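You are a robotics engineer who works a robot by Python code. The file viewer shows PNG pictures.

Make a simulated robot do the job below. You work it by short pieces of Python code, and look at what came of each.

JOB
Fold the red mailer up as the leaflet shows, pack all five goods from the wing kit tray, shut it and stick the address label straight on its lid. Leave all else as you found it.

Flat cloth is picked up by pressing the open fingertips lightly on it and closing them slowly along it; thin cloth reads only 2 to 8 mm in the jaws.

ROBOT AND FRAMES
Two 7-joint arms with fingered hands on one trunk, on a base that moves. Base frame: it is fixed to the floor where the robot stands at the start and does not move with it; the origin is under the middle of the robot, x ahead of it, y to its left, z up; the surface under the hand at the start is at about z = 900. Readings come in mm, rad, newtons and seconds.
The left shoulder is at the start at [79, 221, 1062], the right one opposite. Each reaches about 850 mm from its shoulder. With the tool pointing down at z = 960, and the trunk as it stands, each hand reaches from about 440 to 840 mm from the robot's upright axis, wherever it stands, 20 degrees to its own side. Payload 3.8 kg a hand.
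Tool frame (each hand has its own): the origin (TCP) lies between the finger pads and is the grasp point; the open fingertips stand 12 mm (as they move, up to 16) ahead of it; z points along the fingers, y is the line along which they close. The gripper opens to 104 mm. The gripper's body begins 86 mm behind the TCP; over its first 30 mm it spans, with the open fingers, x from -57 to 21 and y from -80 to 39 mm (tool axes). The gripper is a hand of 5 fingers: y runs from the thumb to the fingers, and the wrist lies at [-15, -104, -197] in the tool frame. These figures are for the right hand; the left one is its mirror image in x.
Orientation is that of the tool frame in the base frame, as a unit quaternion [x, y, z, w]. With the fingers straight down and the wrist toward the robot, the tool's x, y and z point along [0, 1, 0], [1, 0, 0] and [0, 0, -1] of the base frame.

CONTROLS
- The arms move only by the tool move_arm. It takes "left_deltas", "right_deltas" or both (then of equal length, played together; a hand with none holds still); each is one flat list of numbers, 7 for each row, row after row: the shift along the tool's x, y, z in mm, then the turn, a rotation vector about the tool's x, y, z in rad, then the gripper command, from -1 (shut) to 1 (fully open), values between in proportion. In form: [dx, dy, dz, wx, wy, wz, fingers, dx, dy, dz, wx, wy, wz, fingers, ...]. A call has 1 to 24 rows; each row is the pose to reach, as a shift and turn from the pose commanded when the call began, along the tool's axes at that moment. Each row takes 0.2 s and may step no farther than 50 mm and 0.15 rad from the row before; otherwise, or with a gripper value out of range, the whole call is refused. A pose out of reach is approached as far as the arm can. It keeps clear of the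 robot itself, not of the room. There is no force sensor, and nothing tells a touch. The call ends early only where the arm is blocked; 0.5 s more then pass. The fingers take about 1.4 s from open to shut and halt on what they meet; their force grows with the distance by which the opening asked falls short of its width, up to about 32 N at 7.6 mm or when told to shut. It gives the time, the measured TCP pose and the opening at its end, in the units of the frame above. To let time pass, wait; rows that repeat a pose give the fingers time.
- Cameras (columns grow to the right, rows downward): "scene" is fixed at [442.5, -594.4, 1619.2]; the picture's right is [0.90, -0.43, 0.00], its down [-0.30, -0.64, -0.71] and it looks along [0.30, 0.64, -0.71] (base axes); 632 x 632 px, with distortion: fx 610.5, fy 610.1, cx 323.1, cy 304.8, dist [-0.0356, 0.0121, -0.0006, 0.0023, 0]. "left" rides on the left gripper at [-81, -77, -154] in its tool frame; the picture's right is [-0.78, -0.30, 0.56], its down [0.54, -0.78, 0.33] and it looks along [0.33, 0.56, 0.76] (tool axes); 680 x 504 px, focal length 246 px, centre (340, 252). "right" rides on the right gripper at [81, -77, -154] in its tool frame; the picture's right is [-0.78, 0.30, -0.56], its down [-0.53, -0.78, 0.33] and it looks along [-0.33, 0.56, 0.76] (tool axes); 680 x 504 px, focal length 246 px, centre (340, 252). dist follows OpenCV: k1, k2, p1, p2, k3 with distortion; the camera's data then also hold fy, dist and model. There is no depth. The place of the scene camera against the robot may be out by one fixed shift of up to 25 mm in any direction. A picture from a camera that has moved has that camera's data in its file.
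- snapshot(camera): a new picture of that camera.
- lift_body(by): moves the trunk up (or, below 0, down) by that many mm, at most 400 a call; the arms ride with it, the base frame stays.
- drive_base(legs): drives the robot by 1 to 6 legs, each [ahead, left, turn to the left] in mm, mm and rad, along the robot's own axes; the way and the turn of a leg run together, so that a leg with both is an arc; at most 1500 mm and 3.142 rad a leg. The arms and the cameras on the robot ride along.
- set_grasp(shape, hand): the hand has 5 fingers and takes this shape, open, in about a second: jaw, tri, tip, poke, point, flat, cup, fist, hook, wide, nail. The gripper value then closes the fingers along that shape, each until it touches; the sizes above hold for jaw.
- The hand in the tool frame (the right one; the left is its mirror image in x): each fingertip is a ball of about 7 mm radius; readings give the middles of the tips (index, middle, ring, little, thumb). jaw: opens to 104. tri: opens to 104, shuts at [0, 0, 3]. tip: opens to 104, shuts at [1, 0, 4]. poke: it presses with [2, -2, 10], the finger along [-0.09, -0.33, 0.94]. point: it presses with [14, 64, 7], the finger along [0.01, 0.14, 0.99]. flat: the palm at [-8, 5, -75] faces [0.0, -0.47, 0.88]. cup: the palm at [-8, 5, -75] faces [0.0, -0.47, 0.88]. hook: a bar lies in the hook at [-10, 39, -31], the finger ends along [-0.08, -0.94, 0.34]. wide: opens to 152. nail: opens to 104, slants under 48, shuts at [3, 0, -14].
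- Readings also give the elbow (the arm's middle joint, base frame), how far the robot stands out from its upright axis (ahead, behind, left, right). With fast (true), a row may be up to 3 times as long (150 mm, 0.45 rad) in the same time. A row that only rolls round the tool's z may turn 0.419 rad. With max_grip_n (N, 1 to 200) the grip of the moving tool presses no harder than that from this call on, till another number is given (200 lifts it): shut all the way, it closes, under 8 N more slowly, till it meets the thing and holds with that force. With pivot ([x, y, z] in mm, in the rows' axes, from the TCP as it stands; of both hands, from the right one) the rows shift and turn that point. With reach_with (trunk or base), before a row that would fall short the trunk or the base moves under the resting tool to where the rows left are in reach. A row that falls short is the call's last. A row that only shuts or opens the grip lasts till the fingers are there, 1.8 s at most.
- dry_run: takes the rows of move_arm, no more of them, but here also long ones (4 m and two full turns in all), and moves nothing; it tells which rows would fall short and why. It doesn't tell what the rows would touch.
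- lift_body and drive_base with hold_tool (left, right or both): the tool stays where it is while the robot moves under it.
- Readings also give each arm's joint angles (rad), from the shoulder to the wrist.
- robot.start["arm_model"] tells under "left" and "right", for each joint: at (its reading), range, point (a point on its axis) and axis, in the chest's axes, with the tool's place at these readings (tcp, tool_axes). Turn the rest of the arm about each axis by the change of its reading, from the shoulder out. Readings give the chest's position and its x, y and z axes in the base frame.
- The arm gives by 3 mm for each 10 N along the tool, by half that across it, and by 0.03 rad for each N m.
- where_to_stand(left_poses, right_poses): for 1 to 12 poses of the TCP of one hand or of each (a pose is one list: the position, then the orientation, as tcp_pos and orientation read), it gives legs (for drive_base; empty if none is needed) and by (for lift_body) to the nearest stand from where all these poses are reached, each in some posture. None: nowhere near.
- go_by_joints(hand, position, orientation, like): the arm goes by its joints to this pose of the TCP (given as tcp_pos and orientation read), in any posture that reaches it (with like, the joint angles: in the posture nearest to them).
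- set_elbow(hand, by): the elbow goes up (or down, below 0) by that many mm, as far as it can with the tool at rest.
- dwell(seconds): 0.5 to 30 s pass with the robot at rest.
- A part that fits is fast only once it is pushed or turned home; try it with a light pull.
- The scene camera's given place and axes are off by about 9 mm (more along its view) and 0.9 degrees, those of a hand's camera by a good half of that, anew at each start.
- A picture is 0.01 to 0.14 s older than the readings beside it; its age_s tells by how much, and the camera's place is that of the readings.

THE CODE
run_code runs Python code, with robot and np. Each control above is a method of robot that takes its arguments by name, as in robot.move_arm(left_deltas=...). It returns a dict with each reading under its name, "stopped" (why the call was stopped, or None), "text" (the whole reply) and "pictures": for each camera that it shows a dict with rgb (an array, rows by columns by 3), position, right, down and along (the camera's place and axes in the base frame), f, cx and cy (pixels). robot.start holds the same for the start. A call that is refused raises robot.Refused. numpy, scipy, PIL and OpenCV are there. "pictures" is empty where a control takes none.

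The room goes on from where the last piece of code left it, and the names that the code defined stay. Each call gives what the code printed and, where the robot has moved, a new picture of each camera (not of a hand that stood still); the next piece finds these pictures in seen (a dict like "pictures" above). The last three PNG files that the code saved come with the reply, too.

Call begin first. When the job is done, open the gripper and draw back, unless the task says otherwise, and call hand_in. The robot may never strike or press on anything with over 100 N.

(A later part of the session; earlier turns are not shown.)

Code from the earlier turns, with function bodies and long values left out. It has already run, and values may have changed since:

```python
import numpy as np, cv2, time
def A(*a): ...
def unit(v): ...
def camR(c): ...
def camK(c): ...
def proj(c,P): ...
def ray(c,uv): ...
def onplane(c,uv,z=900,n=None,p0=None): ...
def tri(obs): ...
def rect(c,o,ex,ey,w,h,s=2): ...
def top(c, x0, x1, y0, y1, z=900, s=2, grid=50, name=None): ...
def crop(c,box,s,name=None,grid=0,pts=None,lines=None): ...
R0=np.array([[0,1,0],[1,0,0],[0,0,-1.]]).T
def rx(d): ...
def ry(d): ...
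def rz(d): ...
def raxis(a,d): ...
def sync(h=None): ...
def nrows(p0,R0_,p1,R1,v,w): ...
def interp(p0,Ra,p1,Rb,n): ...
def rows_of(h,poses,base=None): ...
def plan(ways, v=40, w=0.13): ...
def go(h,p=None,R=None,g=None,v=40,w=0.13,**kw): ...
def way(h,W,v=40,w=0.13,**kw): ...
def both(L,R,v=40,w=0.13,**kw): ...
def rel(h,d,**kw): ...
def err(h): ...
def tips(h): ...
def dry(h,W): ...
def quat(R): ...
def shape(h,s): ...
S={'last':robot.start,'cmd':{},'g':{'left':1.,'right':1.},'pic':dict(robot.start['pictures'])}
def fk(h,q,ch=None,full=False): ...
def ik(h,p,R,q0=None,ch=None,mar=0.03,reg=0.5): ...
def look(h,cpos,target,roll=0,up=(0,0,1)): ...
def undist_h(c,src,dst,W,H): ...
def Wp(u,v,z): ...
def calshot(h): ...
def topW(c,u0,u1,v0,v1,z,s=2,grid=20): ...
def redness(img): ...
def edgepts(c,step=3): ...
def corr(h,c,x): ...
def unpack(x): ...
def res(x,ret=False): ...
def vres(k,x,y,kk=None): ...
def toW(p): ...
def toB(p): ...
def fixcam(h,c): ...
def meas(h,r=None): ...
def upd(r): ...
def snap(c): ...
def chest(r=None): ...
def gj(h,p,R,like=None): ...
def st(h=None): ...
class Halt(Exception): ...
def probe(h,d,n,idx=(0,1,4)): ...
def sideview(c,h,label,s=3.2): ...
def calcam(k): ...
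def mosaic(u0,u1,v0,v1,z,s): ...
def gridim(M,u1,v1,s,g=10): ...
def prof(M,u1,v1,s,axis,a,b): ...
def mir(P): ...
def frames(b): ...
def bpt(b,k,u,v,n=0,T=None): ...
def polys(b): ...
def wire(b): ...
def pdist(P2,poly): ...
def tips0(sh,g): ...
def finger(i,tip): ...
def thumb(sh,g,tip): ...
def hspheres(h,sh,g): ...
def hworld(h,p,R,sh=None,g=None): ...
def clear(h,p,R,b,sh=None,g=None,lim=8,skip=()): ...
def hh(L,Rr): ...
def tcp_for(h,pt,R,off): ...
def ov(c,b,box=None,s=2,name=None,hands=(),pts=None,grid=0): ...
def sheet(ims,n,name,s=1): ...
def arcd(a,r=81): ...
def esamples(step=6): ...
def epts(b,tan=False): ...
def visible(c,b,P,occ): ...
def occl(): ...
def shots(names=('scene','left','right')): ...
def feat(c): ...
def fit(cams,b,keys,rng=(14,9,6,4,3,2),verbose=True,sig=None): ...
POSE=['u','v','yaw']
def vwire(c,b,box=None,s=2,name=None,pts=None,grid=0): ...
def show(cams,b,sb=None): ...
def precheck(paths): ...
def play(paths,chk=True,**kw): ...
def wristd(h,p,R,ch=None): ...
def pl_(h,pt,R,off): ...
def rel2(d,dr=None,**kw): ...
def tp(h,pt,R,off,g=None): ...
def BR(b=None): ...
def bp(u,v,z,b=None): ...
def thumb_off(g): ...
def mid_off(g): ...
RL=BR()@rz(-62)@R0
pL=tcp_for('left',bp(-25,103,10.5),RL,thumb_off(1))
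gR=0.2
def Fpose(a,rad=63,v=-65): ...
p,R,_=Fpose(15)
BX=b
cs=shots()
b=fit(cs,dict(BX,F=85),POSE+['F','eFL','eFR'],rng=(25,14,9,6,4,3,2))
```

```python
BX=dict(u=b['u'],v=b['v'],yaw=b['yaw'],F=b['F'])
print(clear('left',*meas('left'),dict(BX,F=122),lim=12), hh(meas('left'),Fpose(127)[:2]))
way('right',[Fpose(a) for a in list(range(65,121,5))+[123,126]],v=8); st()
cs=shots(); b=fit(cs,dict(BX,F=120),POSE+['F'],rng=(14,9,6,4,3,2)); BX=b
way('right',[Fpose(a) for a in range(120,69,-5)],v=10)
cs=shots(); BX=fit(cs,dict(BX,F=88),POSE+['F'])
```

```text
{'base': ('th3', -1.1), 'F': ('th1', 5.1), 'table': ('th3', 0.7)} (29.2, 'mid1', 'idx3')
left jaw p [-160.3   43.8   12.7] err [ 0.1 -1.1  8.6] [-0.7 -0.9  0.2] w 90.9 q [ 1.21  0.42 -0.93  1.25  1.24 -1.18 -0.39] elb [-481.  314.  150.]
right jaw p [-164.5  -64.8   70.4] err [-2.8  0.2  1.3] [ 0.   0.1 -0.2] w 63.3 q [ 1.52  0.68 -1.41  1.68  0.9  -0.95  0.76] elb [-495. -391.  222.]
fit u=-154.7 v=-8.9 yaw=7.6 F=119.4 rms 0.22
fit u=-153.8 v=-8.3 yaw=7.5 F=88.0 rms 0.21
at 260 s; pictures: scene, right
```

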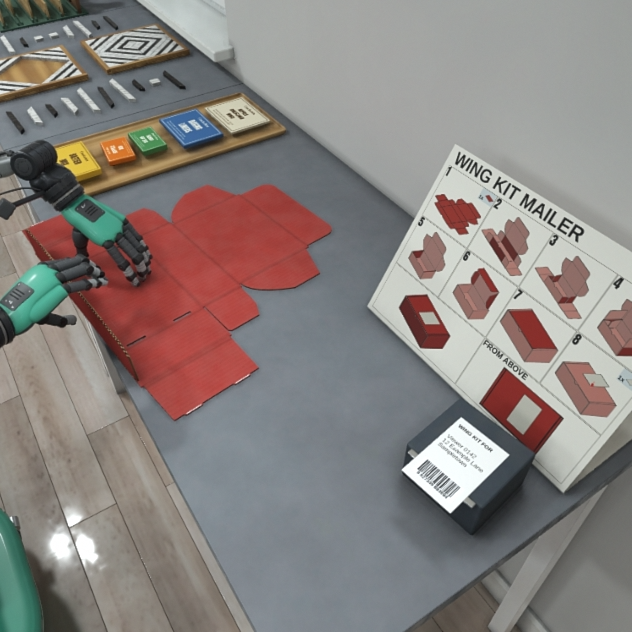

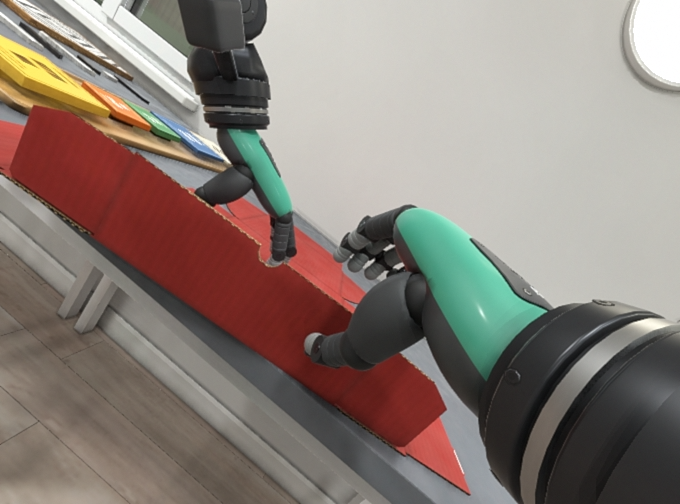

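```python
way('right',[(S['cmd']['right'][0]+A(-15,-20,30),),(A(-170,-190,170),ry(-15)@R0)],v=30)
rel('left',(0,0,14),v=5); rel('left',(0,0,130),v=30)
both([((-90,150,180),ry(-10)@R0)],[((-90,-200,180),ry(-10)@R0)])
r=upd(robot.drive_base(legs=[[140,0,0]])); sync(); print(chest()[0])
cs=shots(); BX=fit(cs,BX,POSE+['F'])
def frame_zy(z,y):
    z=unit(z); y=np.array(y,float); y=unit(y-z*(y@z)); return np.array([np.cross(y,z),y,z]).T
def ikseeds(h,p,R,n=12,ch=None):
    rs=np.random.RandomState(0); out=[]; q0=np.array(S['last'][h+'_joint angles'])
    for i in range(n):
        q=q0.copy(); 
        if i: q[4:]=rs.uniform(-2.5,2.5,3); q[5]=np.clip(q[5],-1.9,1.9)
        q,e=ik(h,p,R,q,ch)
        if e<2 and not any(np.abs(q[4:]-o[4:]).max()<0.7 for o in out): out.append(q)
    return out
def Rscoop(phi,yaw,tilt,b=None):
    # right hand: fingers point left (yaw 90), pads up (phi 0) .. pads toward robot (phi 90)
    R=frame_zy((0,1,0),(np.sin(np.radians(phi)),0,-np.cos(np.radians(phi))))
    return BR(b)@rz(yaw-90)@rx(-tilt)@R
B0=dict(BX,yaw=0,v=-8)
for phi,yaw,tilt,pt in [(0,55,12,(238,-140,12)),(10,60,12,(238,-140,12)),(35,80,10,(215,-140,70)),(70,90,5,(130,-140,145)),(105,90,0,(-15,-140,120))]:
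    R=Rscoop(phi,yaw,tilt,B0); p=tcp_for('right',bp(*pt,b=B0),R,mid_off(0.6)); print(phi,wristd('right',p,R),[q.round(2) for q in ikseeds('right',p,R,8)])
```

```text
[-639.112   -8.056  268.9  ]
fit u=-153.8 v=-8.3 yaw=7.4 F=88.6 rms 0.18
0 592 [array([ 1.25,  0.37, -0.67,  0.83,  1.27, -1.24,  2.32]), array([ 1.69,  0.51, -1.81,  0.83, -0.85,  0.87, -0.91]), array([ 1.57,  0.52, -1.52,  0.83,  2.01, -0.96,  2.3 ])]
10 581 [array([ 1.22,  0.43, -0.72,  0.93,  1.29, -1.18,  2.19]), array([ 1.69,  0.57, -1.8 ,  0.93, -0.94,  0.79, -1.03])]
35 548 [array([ 1.06,  0.48, -0.47,  1.19,  1.29, -1.24,  1.62]), array([ 1.62,  0.77, -1.56,  1.19, -1.02,  0.78, -1.6 ])]
70 449 [array([ 0.66,  0.77, -0.29,  1.73,  1.66, -0.91,  1.1 ]), array([ 2.28,  1.02, -2.47,  1.73,  0.5 ,  0.42,  2.97]), array([ 0.95,  1.07, -0.79,  1.73, -1.09,  0.61, -2.17]), array([ 2.18,  1.07, -2.34,  1.73, -2.83, -0.4 , -0.02])]
105 361 [array([-0.05,  0.15,  0.31,  2.1 ,  1.76, -1.12,  0.16]), array([ 1.04,  1.48, -1.5 ,  2.1 ,  0.82,  0.65,  1.7 ]), array([ 1.16,  1.48, -1.63,  2.1 , -2.31, -0.66, -1.45]), array([-0.03,  0.08,  0.34,  2.1 , -1.43,  1.18, -2.97])]
at 273 s; pictures: scene, right, left
```

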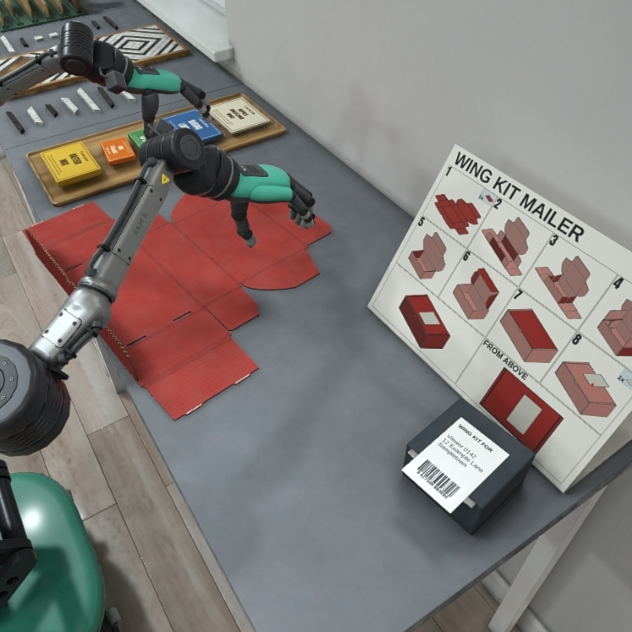

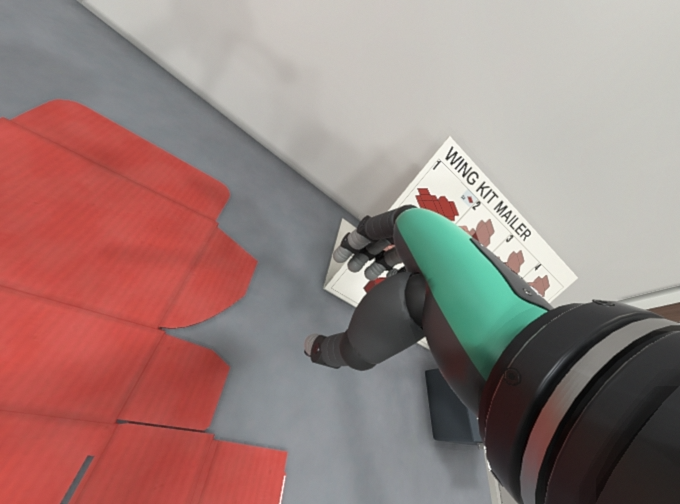

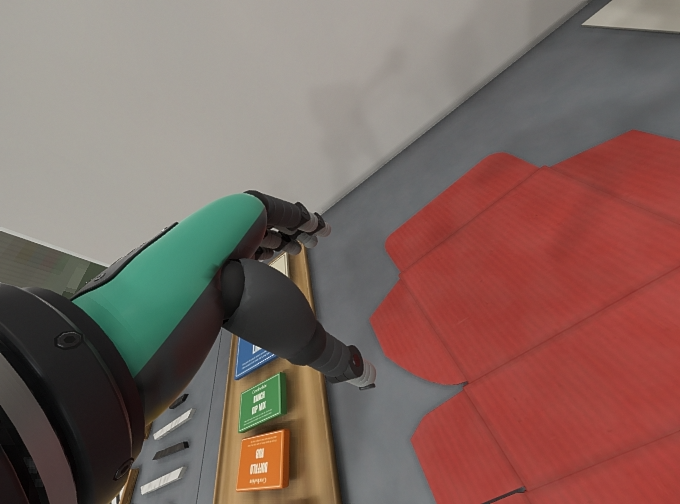

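```python
top(cs[0],-260,420,-420,520,z=8,s=1.6,grid=50,name='a.png')
shape('left','tri')
RLp=BR()@ry(-3)@R0; pLp=bpt(BX,'F',-81.2-60,-32,0)
print(pLp,wristd('left',pLp,RLp),clear('left',pLp,RLp,BX,'tri',-0.3,lim=15))
B0=dict(BX,yaw=0,v=-18)
Rsc=Rscoop(0,55,14,B0); gS=0.6
pre=tcp_for('right',bp(215,-235,75,B0),Rsc,mid_off(gS))
go('right',g=gS)
way('right',[(A(-30,-240,170),rz(10)@rx(-50)@ry(-20)@R0),(pre,Rsc)],v=30); st('right'); print(tips('right'))
go('left',pLp+A(0,0,70),RLp,g=-0.3); go('left',pLp,v=15); st('left'); print(S['last']['left_fingertips'])
```

```text
[-231.666  -50.636   62.482] 364 {'F': ('rng2', 8.5)}
right jaw p [  77.  -254.   122.7] err [ 1.9 -1.  -0.9] [-0.2  0.3  0.2] w 84.5 q [ 2.    0.66 -2.19  0.87 -0.51  1.01 -1.08] elb [-358. -387.  313.]
[[  76.96  -263.391   74.292]
 [  63.176 -254.661   73.997]
 [  47.801 -248.571   74.591]
 [  27.467 -251.734   80.015]
 [  85.298 -240.799  171.152]]
left tri p [-229.7  -52.4   62.3] err [ 1.9 -1.7 -0.2] [-0.1  0.1 -0. ] w 35.9 q [ 1.69  0.32 -1.59  2.09  0.88 -1.77  1.83] elb [-310.  274.  256.]
[[-8.6, 24.8, 4.1], [8.8, 25.0, 3.5], [25.6, -6.4, -55.2], [36.9, -7.5, -61.7], [0.2, -26.0, 2.8]]
at 288 s; pictures: scene, right, left, a.png
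```

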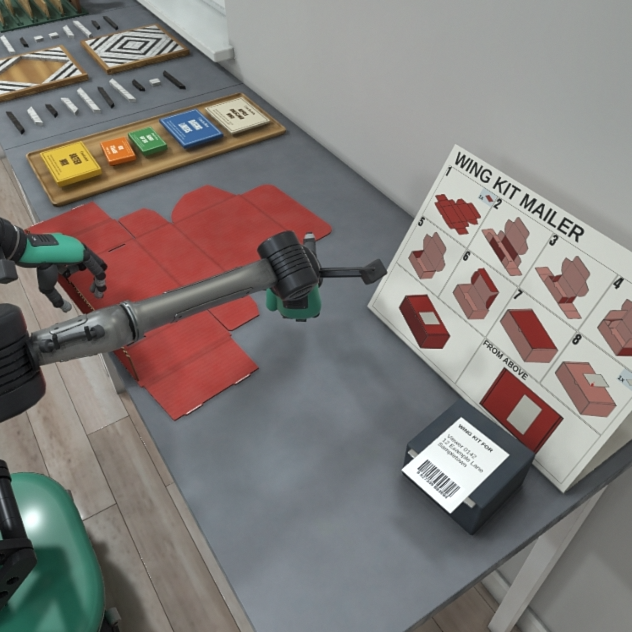

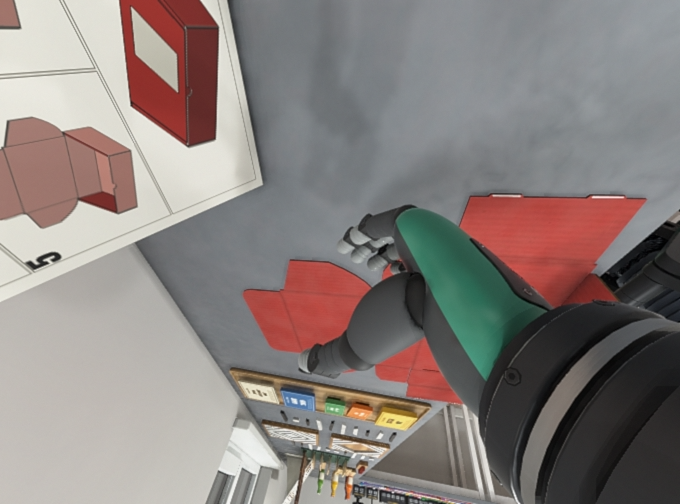

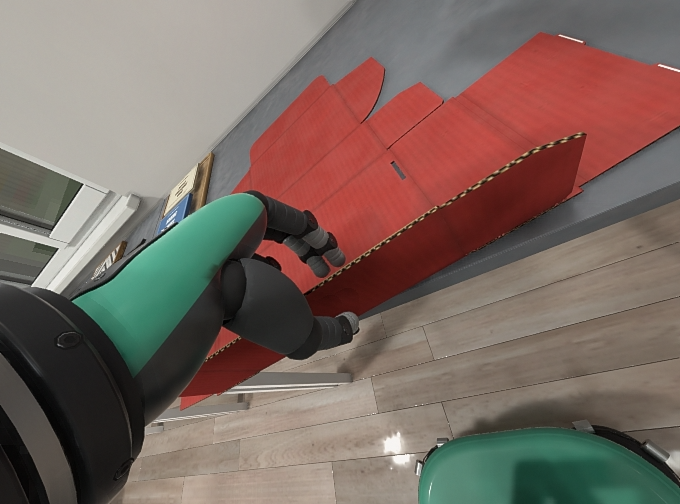

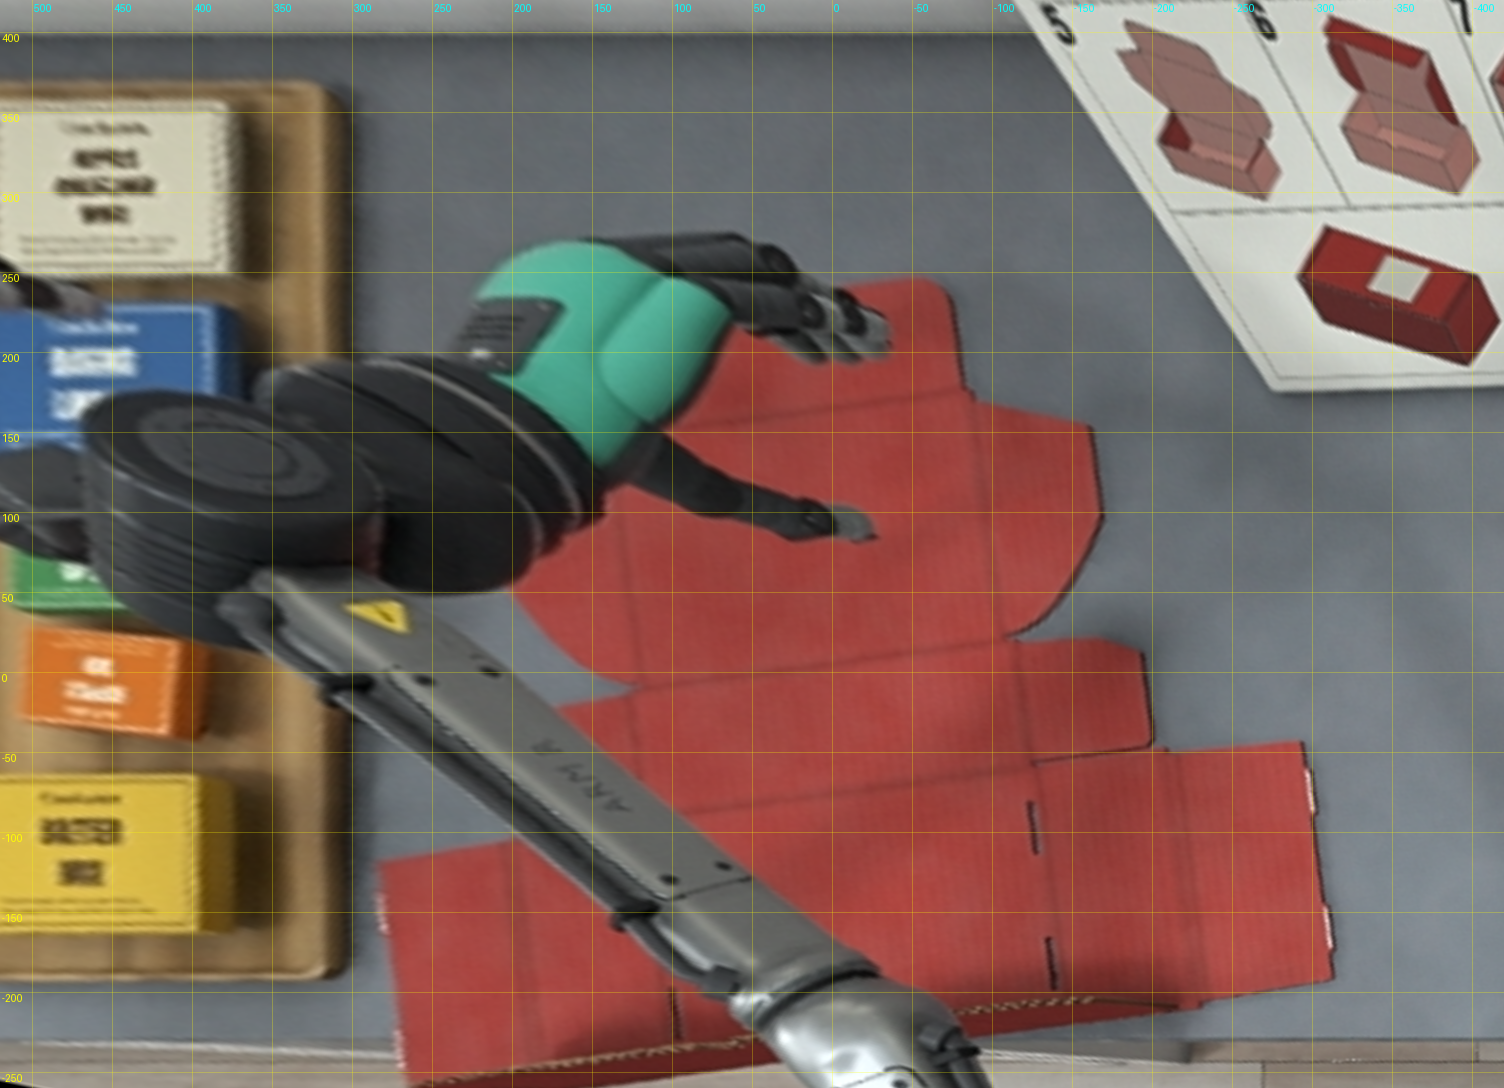

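```python
def bstate(a,b):
    k=min(max(a,0),30)/30; return dict(b,B=a,lid=15*k,DR=9*k)
def Bpose(a,b=None,uu=238,vv=-143):
    b=b or BX; s=bstate(a,b); ang=a+s['lid']
    R=Rscoop(np.interp(ang,[0,45,100,138],[0,32,80,108]),np.interp(ang,[0,45,100],[55,78,90]),np.interp(ang,[0,45,100],[14,8,0]),b)
    return tcp_for('right',bpt(s,'DR',uu,vv,-8.5),R,mid_off(gS)),R,gS
for a in [5,15,30,45,60,75,90,105,122]:
    p,R,_=Bpose(a,B0); print(a,p.round(),wristd('right',p,R),clear('right',p,R,bstate(a,B0),'jaw',gS,lim=6))
dry('right',[Bpose(a,B0) for a in range(5,126,8)]);
```

```text
5 [  94. -158.   61.] 589 {'DR': ('idx2', -8.4), 'table': ('mid2', -2.9)}
15 [  78. -155.   97.] 571 {'DR': ('rng2', -7.7)}
30 [  38. -156.  142.] 540 {'DR': ('lit3', -7.9)}
45 [  -0. -158.  166.] 496 {'DR': ('lit3', -7.4)}
60 [ -44. -160.  181.] 454 {'DR': ('lit3', -7.1)}
75 [ -91. -164.  183.] 419 {'DR': ('lit3', -8.0)}
90 [-136. -166.  174.] 391 {'DR': ('lit3', -7.7)}
105 [-178. -166.  156.] 368 {'DR': ('lit3', -7.2)}
122 [-219. -166.  122.] 364 {'DR': ('rng3', -6.4)}
every row is in reach
right fingertips at the last pose, as now bent (base frame): [[459.0, 96.0, 1036.0], [465.0, 97.0, 1020.0], [470.0, 94.0, 1004.0], [476.0, 79.0, 990.0], [368.0, 84.0, 1000.0]]
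at 288 s; pictures: scene
```

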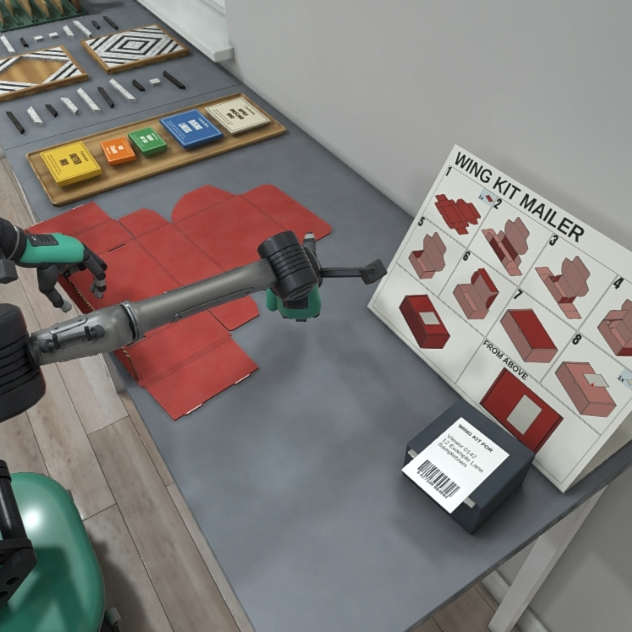

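```python
go('left',g=-1); go('left'); print(S['last']['left_width'],S['last']['left_fingertips'])
p0,Rg=S['cmd']['left']
way('left',[(p0+A(1,0,30),rz(-2)@ry(3.5)@Rg),(p0+A(8,0,65),rz(-5)@ry(7.5)@rx(-2)@Rg),(p0+A(16,0,95),rz(-7.4)@ry(11)@rx(-3)@Rg)],v=8); st('left')
cs=shots(); b=fit(cs,dict(BX,u=-150,v=-17,yaw=2,z=78,pitch=11,roll=-2),POSE+['z','pitch','roll','B','lid','F'],rng=(35,25,18,14,9,6,4,3,2)); show(cs,b,(0,100,400,480))
```

```text
0.0 [[-8.3, 1.9, 4.8], [8.7, 2.7, 4.9], [24.4, -6.9, -63.0], [36.1, -7.0, -67.7], [-0.1, -9.0, 2.2]]
left tri p [-216.4  -52.2  156.8] err [-0.8 -1.6 -0.7] [-0.   0.3 -0.2] w 0.0 q [ 1.78  0.36 -1.33  1.92  1.23 -1.75  1.49] elb [-315.  290.  292.]
fit u=-156.1 v=-12.2 yaw=6.6 z=77.0 pitch=13.9 roll=0.1 B=2.0 lid=2.4 F=88.3 rms 0.21
at 294 s; pictures: scene, left, a.png, b.png, c.png
```

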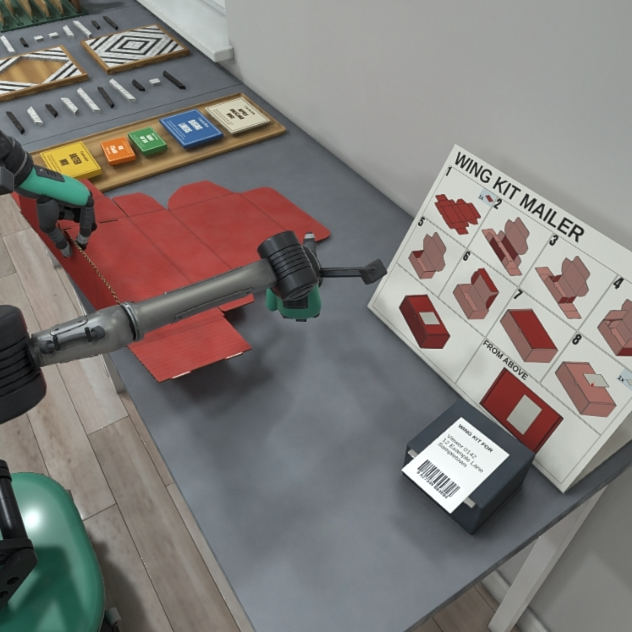

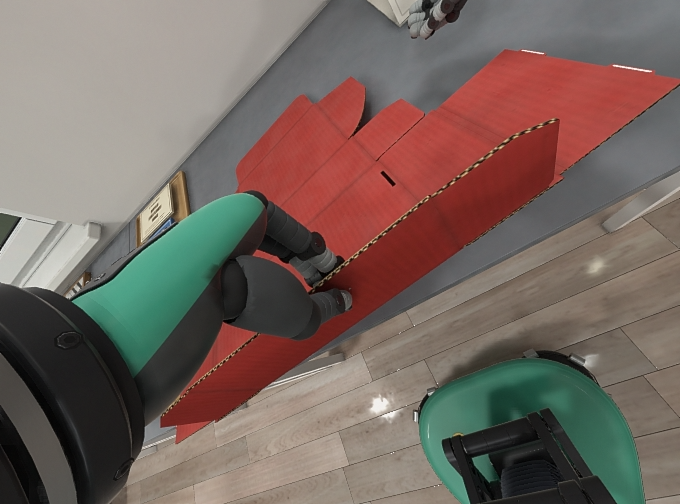

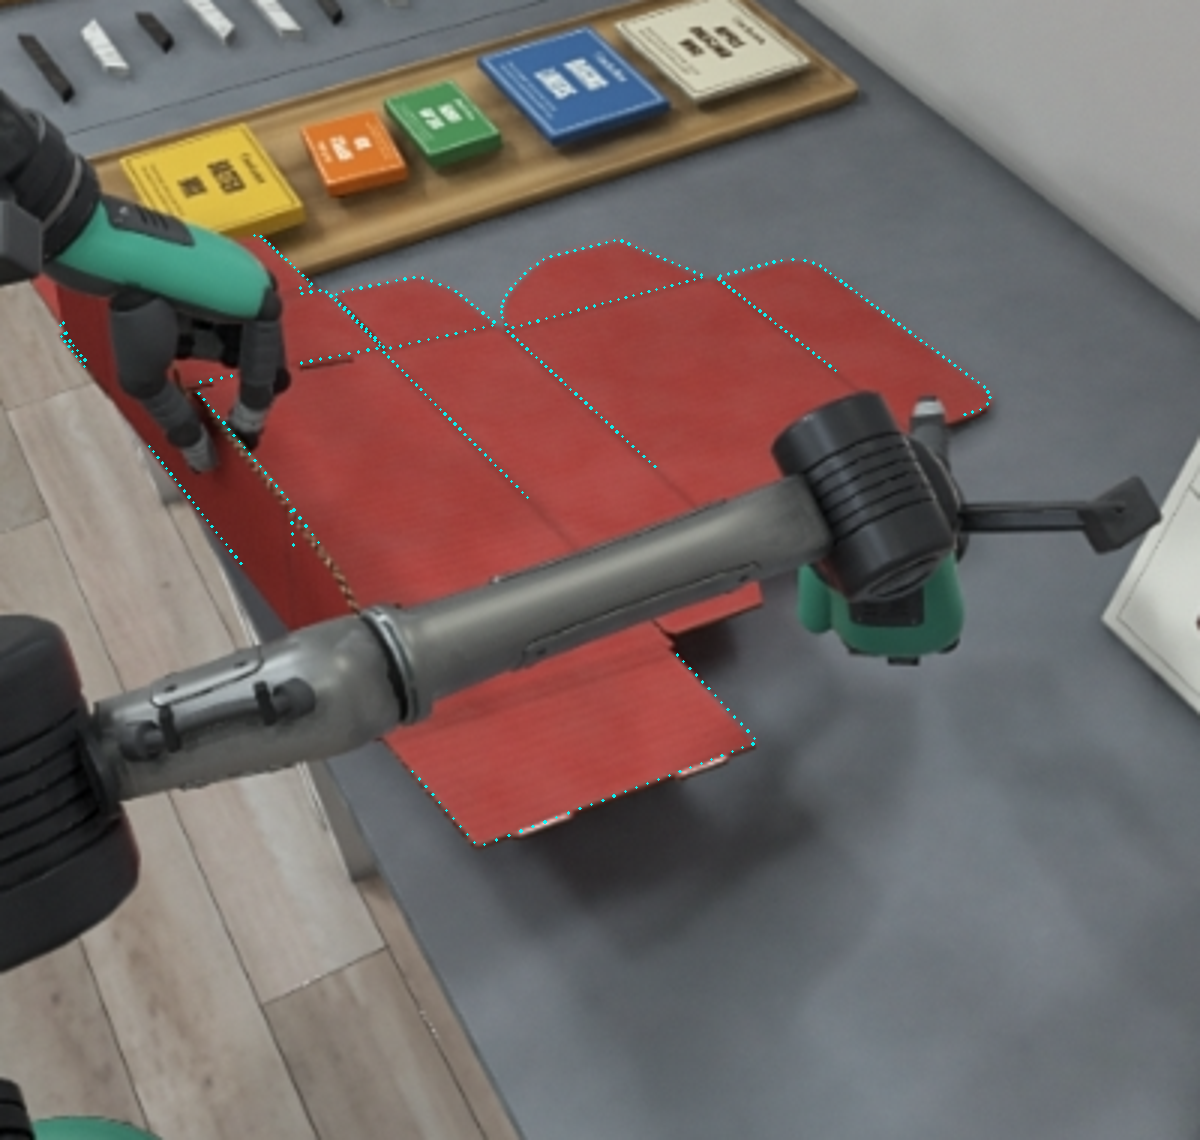

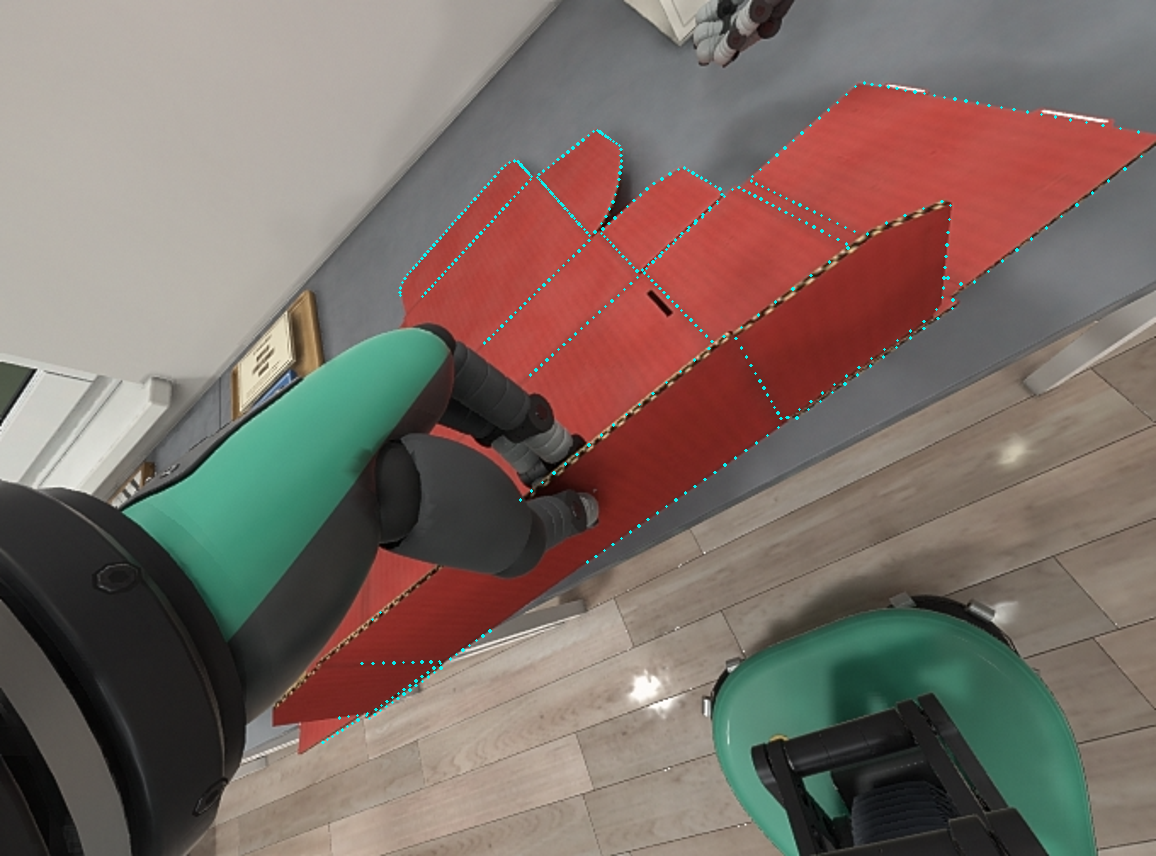

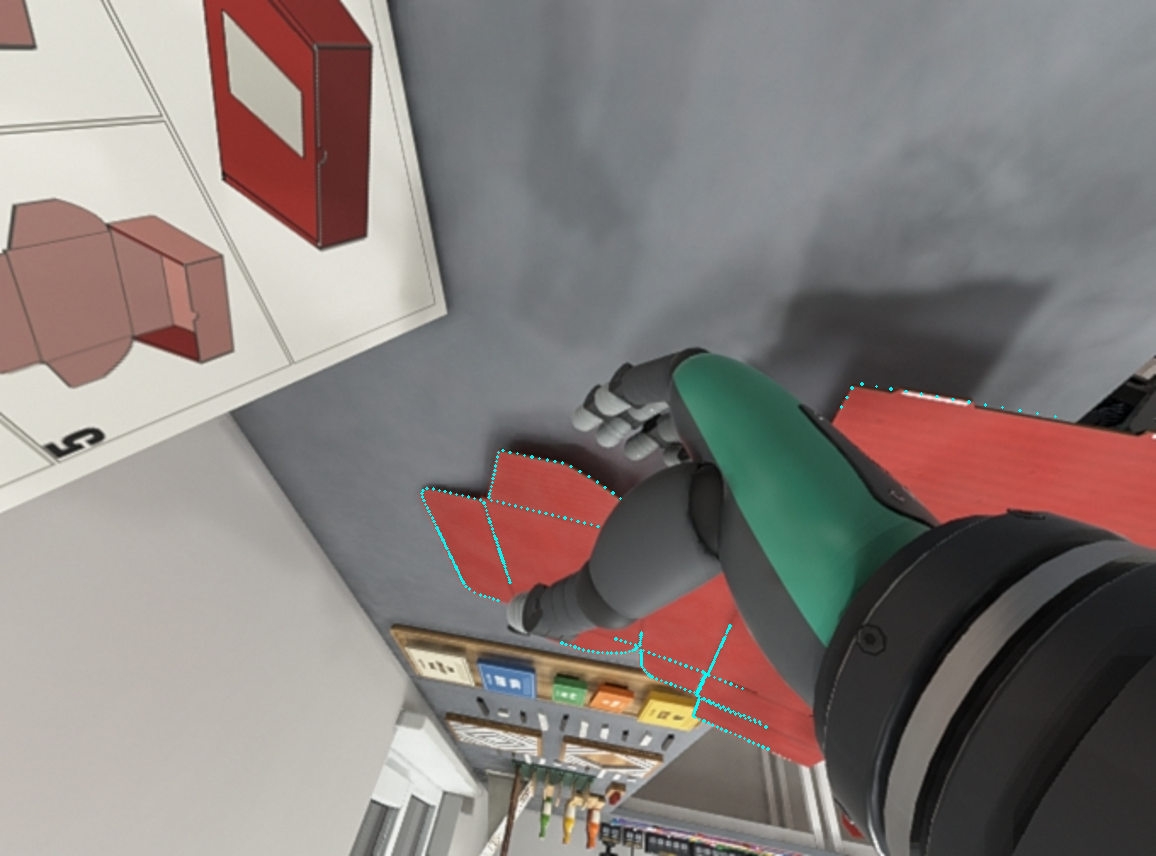

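```python
BT=b
for uv in [(238,-186),(260,-160),(200,-168),(120,-200)]: print(uv,bpt(BT,'DR' if uv[0]>162 else 'eBR',*uv))
gS=0.8
Rsc=Rscoop(-3,50,13,BT)
for uv in [(205,-215),(218,-180),(232,-145)]:
    pt=bpt(BT,'DR',*uv); pt[2]=13.5; p=tcp_for('right',pt,Rsc,mid_off(gS)); print(uv,pt,wristd('right',p,Rsc),clear('right',p,Rsc,BT,'jaw',gS,lim=12))
```

```text
(238, -186) [  96.505 -170.204   30.494]
(260, -160) [ 115.076 -141.884   26.875]
(200, -168) [  57.214 -156.626   36.81 ]
(120, -200) [ -17.163 -197.44    51.757]
(205, -215) [  67.502 -202.75    13.5  ] 591 {'table': ('mid2', 0.5)}
(218, -180) [  76.224 -166.508   13.5  ] 594 {'eBR': ('lit1', 2.7), 'DR': ('idx3', 11.5), 'table': ('mid2', 0.5)}
(232, -145) [  85.926 -130.154   13.5  ] 600 {'eBR': ('lit1', 4.9), 'DR': ('lit2', -4.1), 'table': ('mid2', 0.5)}
at 294 s; pictures: none, as the robot has not moved
```

```python
p1,R1=S['cmd']['left']; go('left',p1+A(7,0,22),rz(4)@ry(2.5)@R1,v=8)
cs=shots(); BT=fit(cs,dict(BT,z=BT['z']+17,pitch=BT['pitch']+2.6,u=BT['u']+3),POSE+['z','pitch','roll','B','lid'])
go('right',g=gS)
W=[]
for uv,z in [((195,-245),45),((195,-240),15),((215,-185),15),((232,-148),15)]:
    pt=bpt(BT,'DR',*uv); pt[2]=z; p=tcp_for('right',pt,Rsc,mid_off(gS)); W.append((p,Rsc)); print(uv,pt,wristd('right',p,Rsc),clear('right',p,Rsc,BT,'jaw',gS,lim=12))
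way('right',W[:2],v=20); st('right'); print(tips('right'))
way('right',W[2:],v=10); st('right')
cs=shots(); BT=fit(cs,BT,POSE+['z','pitch','roll','B','lid','DR']); show(cs,BT,(0,100,400,480))
```

```text
fit u=-152.5 v=-13.7 yaw=6.7 z=95.5 pitch=16.6 roll=-0.5 B=1.6 lid=3.1 rms 0.20
(195, -245) [  63.354 -235.019   45.   ] 592 {}
(195, -240) [  62.761 -230.055   15.   ] 592 {'table': ('mid2', 2.0)}
(215, -185) [  75.671 -173.156   15.   ] 594 {'eBR': ('lit1', 2.0), 'table': ('mid2', 2.0)}
(232, -148) [  87.801 -134.472   15.   ] 602 {'eBR': ('lit1', -1.3), 'DR': ('lit2', 4.2), 'table': ('mid2', 2.0)}
right jaw p [  83.2 -229.8   68.2] err [4.1 1.2 0. ] [ 0. -0. -0.] w 94.4 q [ 1.86  0.6  -2.13  0.8  -0.47  0.98 -1.13] elb [-339. -374.  280.]
[[  81.428 -238.454   15.046]
 [  67.696 -228.937   15.34 ]
 [  50.126 -222.667   16.512]
 [  28.697 -227.846   24.008]
 [  94.49  -218.795  121.201]]
right jaw p [ 105.7 -134.2   64.9] err [ 1.6  1.2 -3.3] [-0.1  0.1 -0.1] w 94.4 q [ 1.82  0.38 -2.14  0.69 -0.45  0.92 -1.02] elb [-319. -313.  277.]
fit u=-152.3 v=-11.9 yaw=6.6 z=95.3 pitch=16.9 roll=-0.1 B=2.3 lid=2.4 DR=-0.1 rms 0.20
at 299 s; pictures: scene, right, left, a.png, b.png, c.png
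```

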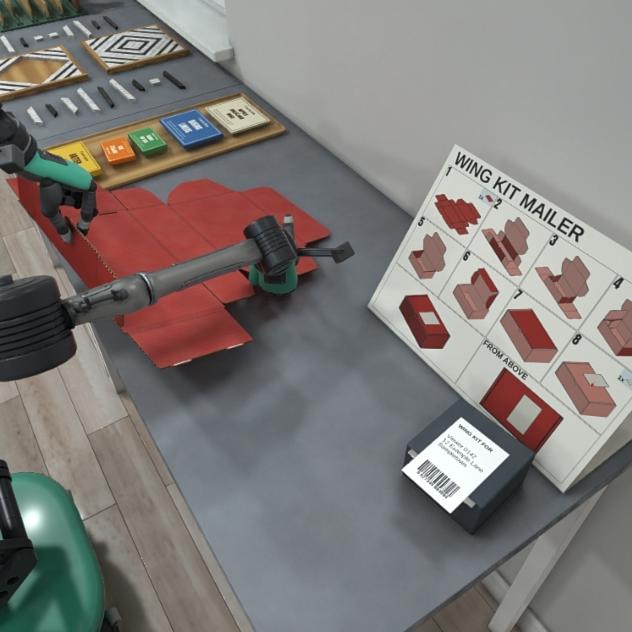

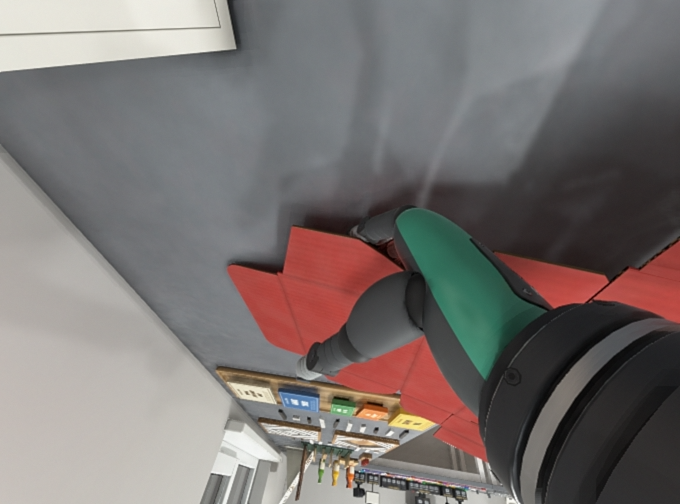

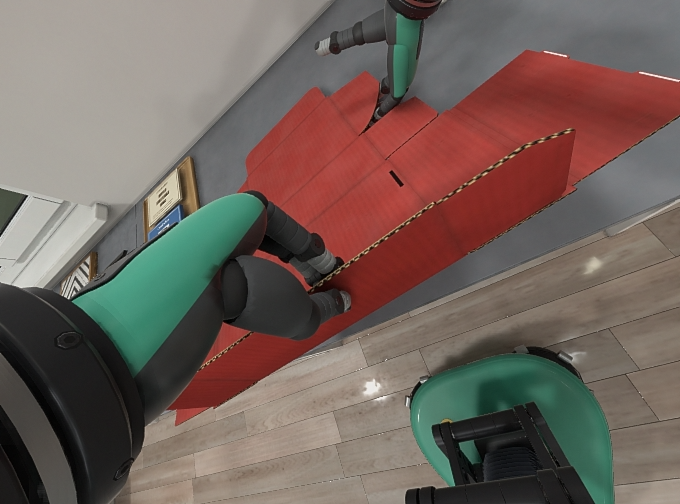

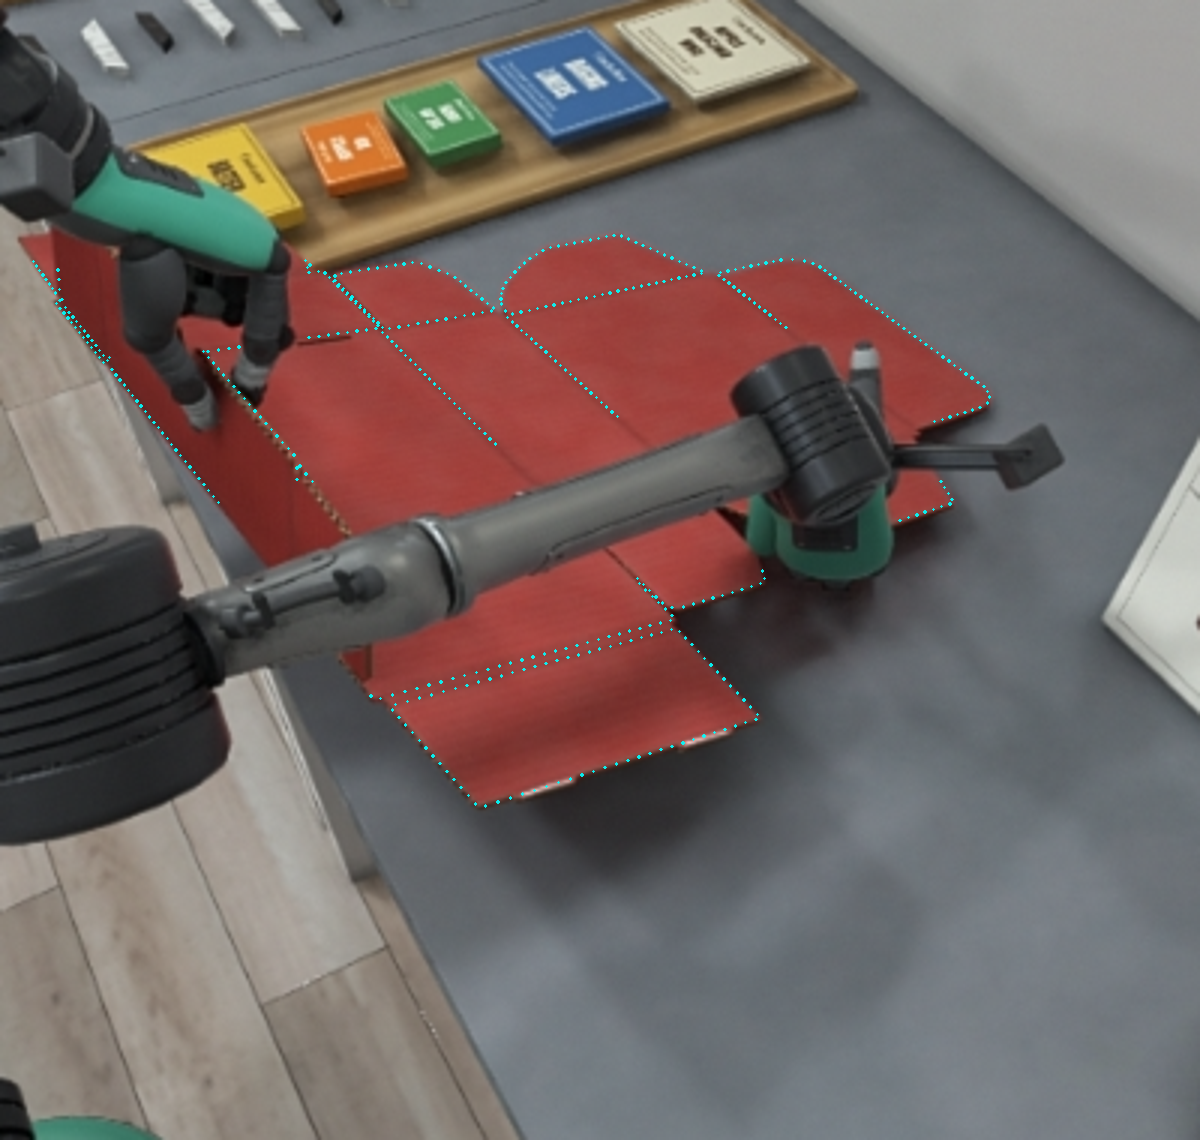

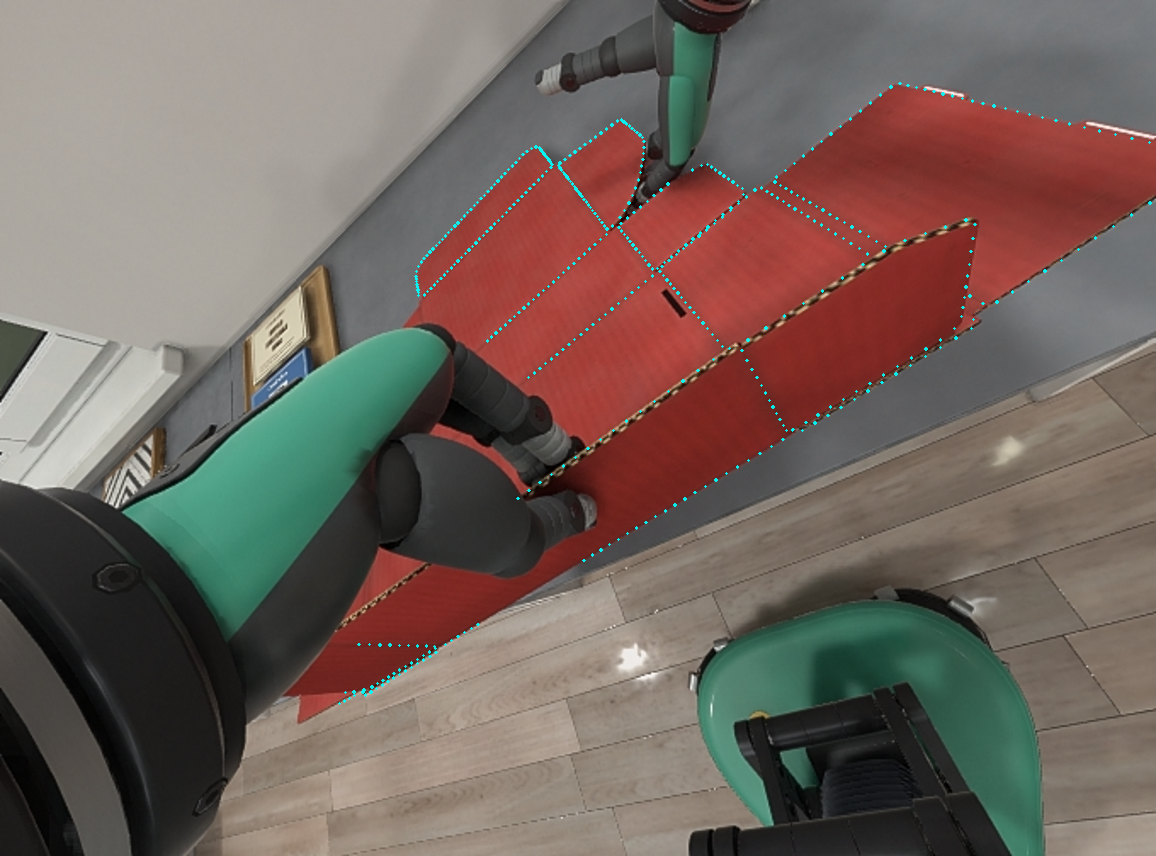

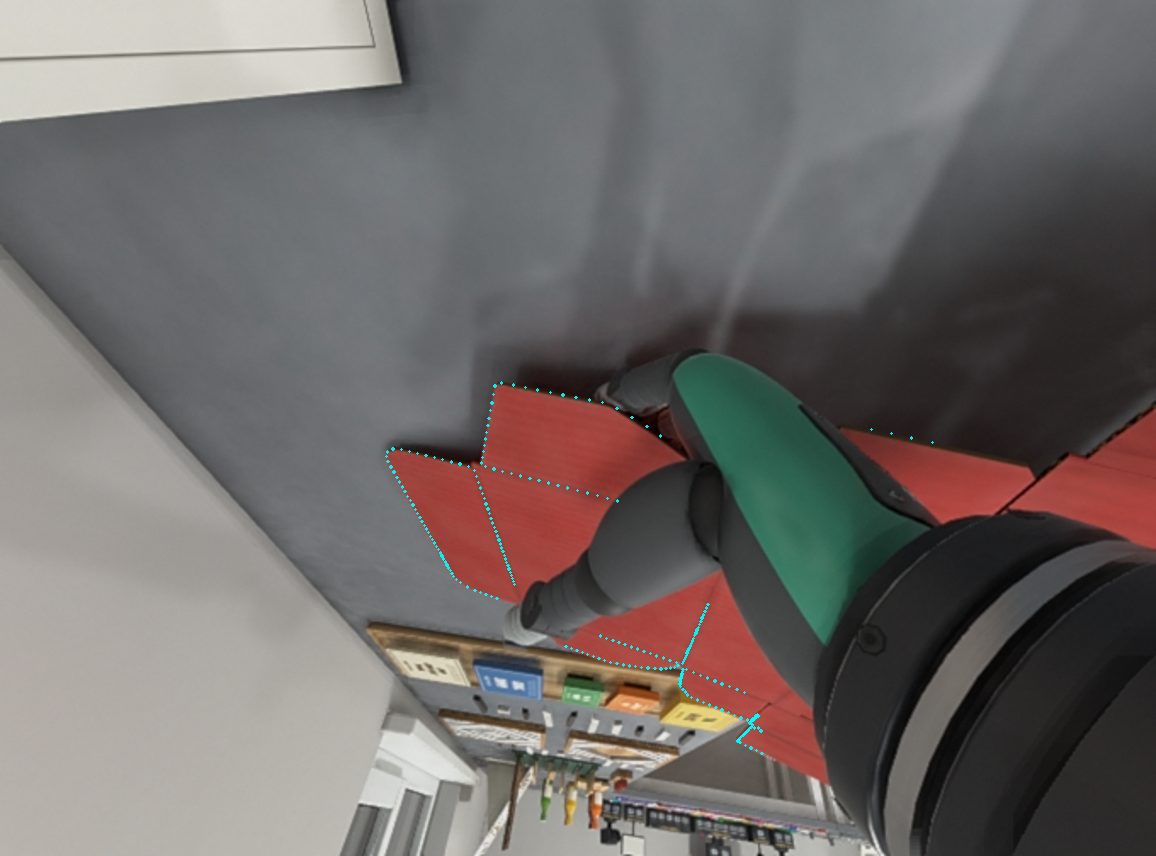

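```python
way('left',[(p0+A(16,0,95),rz(-3)@ry(12)@Rg),(p0+A(8,0,65),rz(-2)@ry(8)@Rg),(p0+A(2,0,30),rz(-1)@ry(4)@Rg),(p0+A(0,0,1),Rg)],v=8)
go('left',g=-0.3); go('left'); rel('left',(0,0,75),v=20)
cs=shots(); b=fit(cs,dict(BX,B=5,u=-155,v=-11,yaw=6.6),POSE+['z','pitch','roll','B','lid','DR','F'],rng=(25,18,14,9,6,4,3,2)); show(cs[:1],b,(0,100,400,480))
BX=dict(u=b['u'],v=b['v'],yaw=b['yaw'],F=b['F'])
shape('left','jaw')
RL=BR()@rz(-70)@R0; pL=tcp_for('left',bp(-28,70,10.5),RL,thumb_off(1))
print(wristd('left',pL,RL),clear('left',pL,RL,bstate(88,BX),'jaw',1,lim=25))
```

```text
fit u=-160.3 v=-6.6 yaw=10.2 z=5.7 pitch=-2.1 roll=-1.2 B=0.8 lid=1.2 DR=4.9 F=89.1 rms 0.20
408 {'base': ('idx3', -1.4), 'B': ('lit3', 20.8), 'table': ('idx3', 0.4)}
at 307 s; pictures: scene, left, a.png
```

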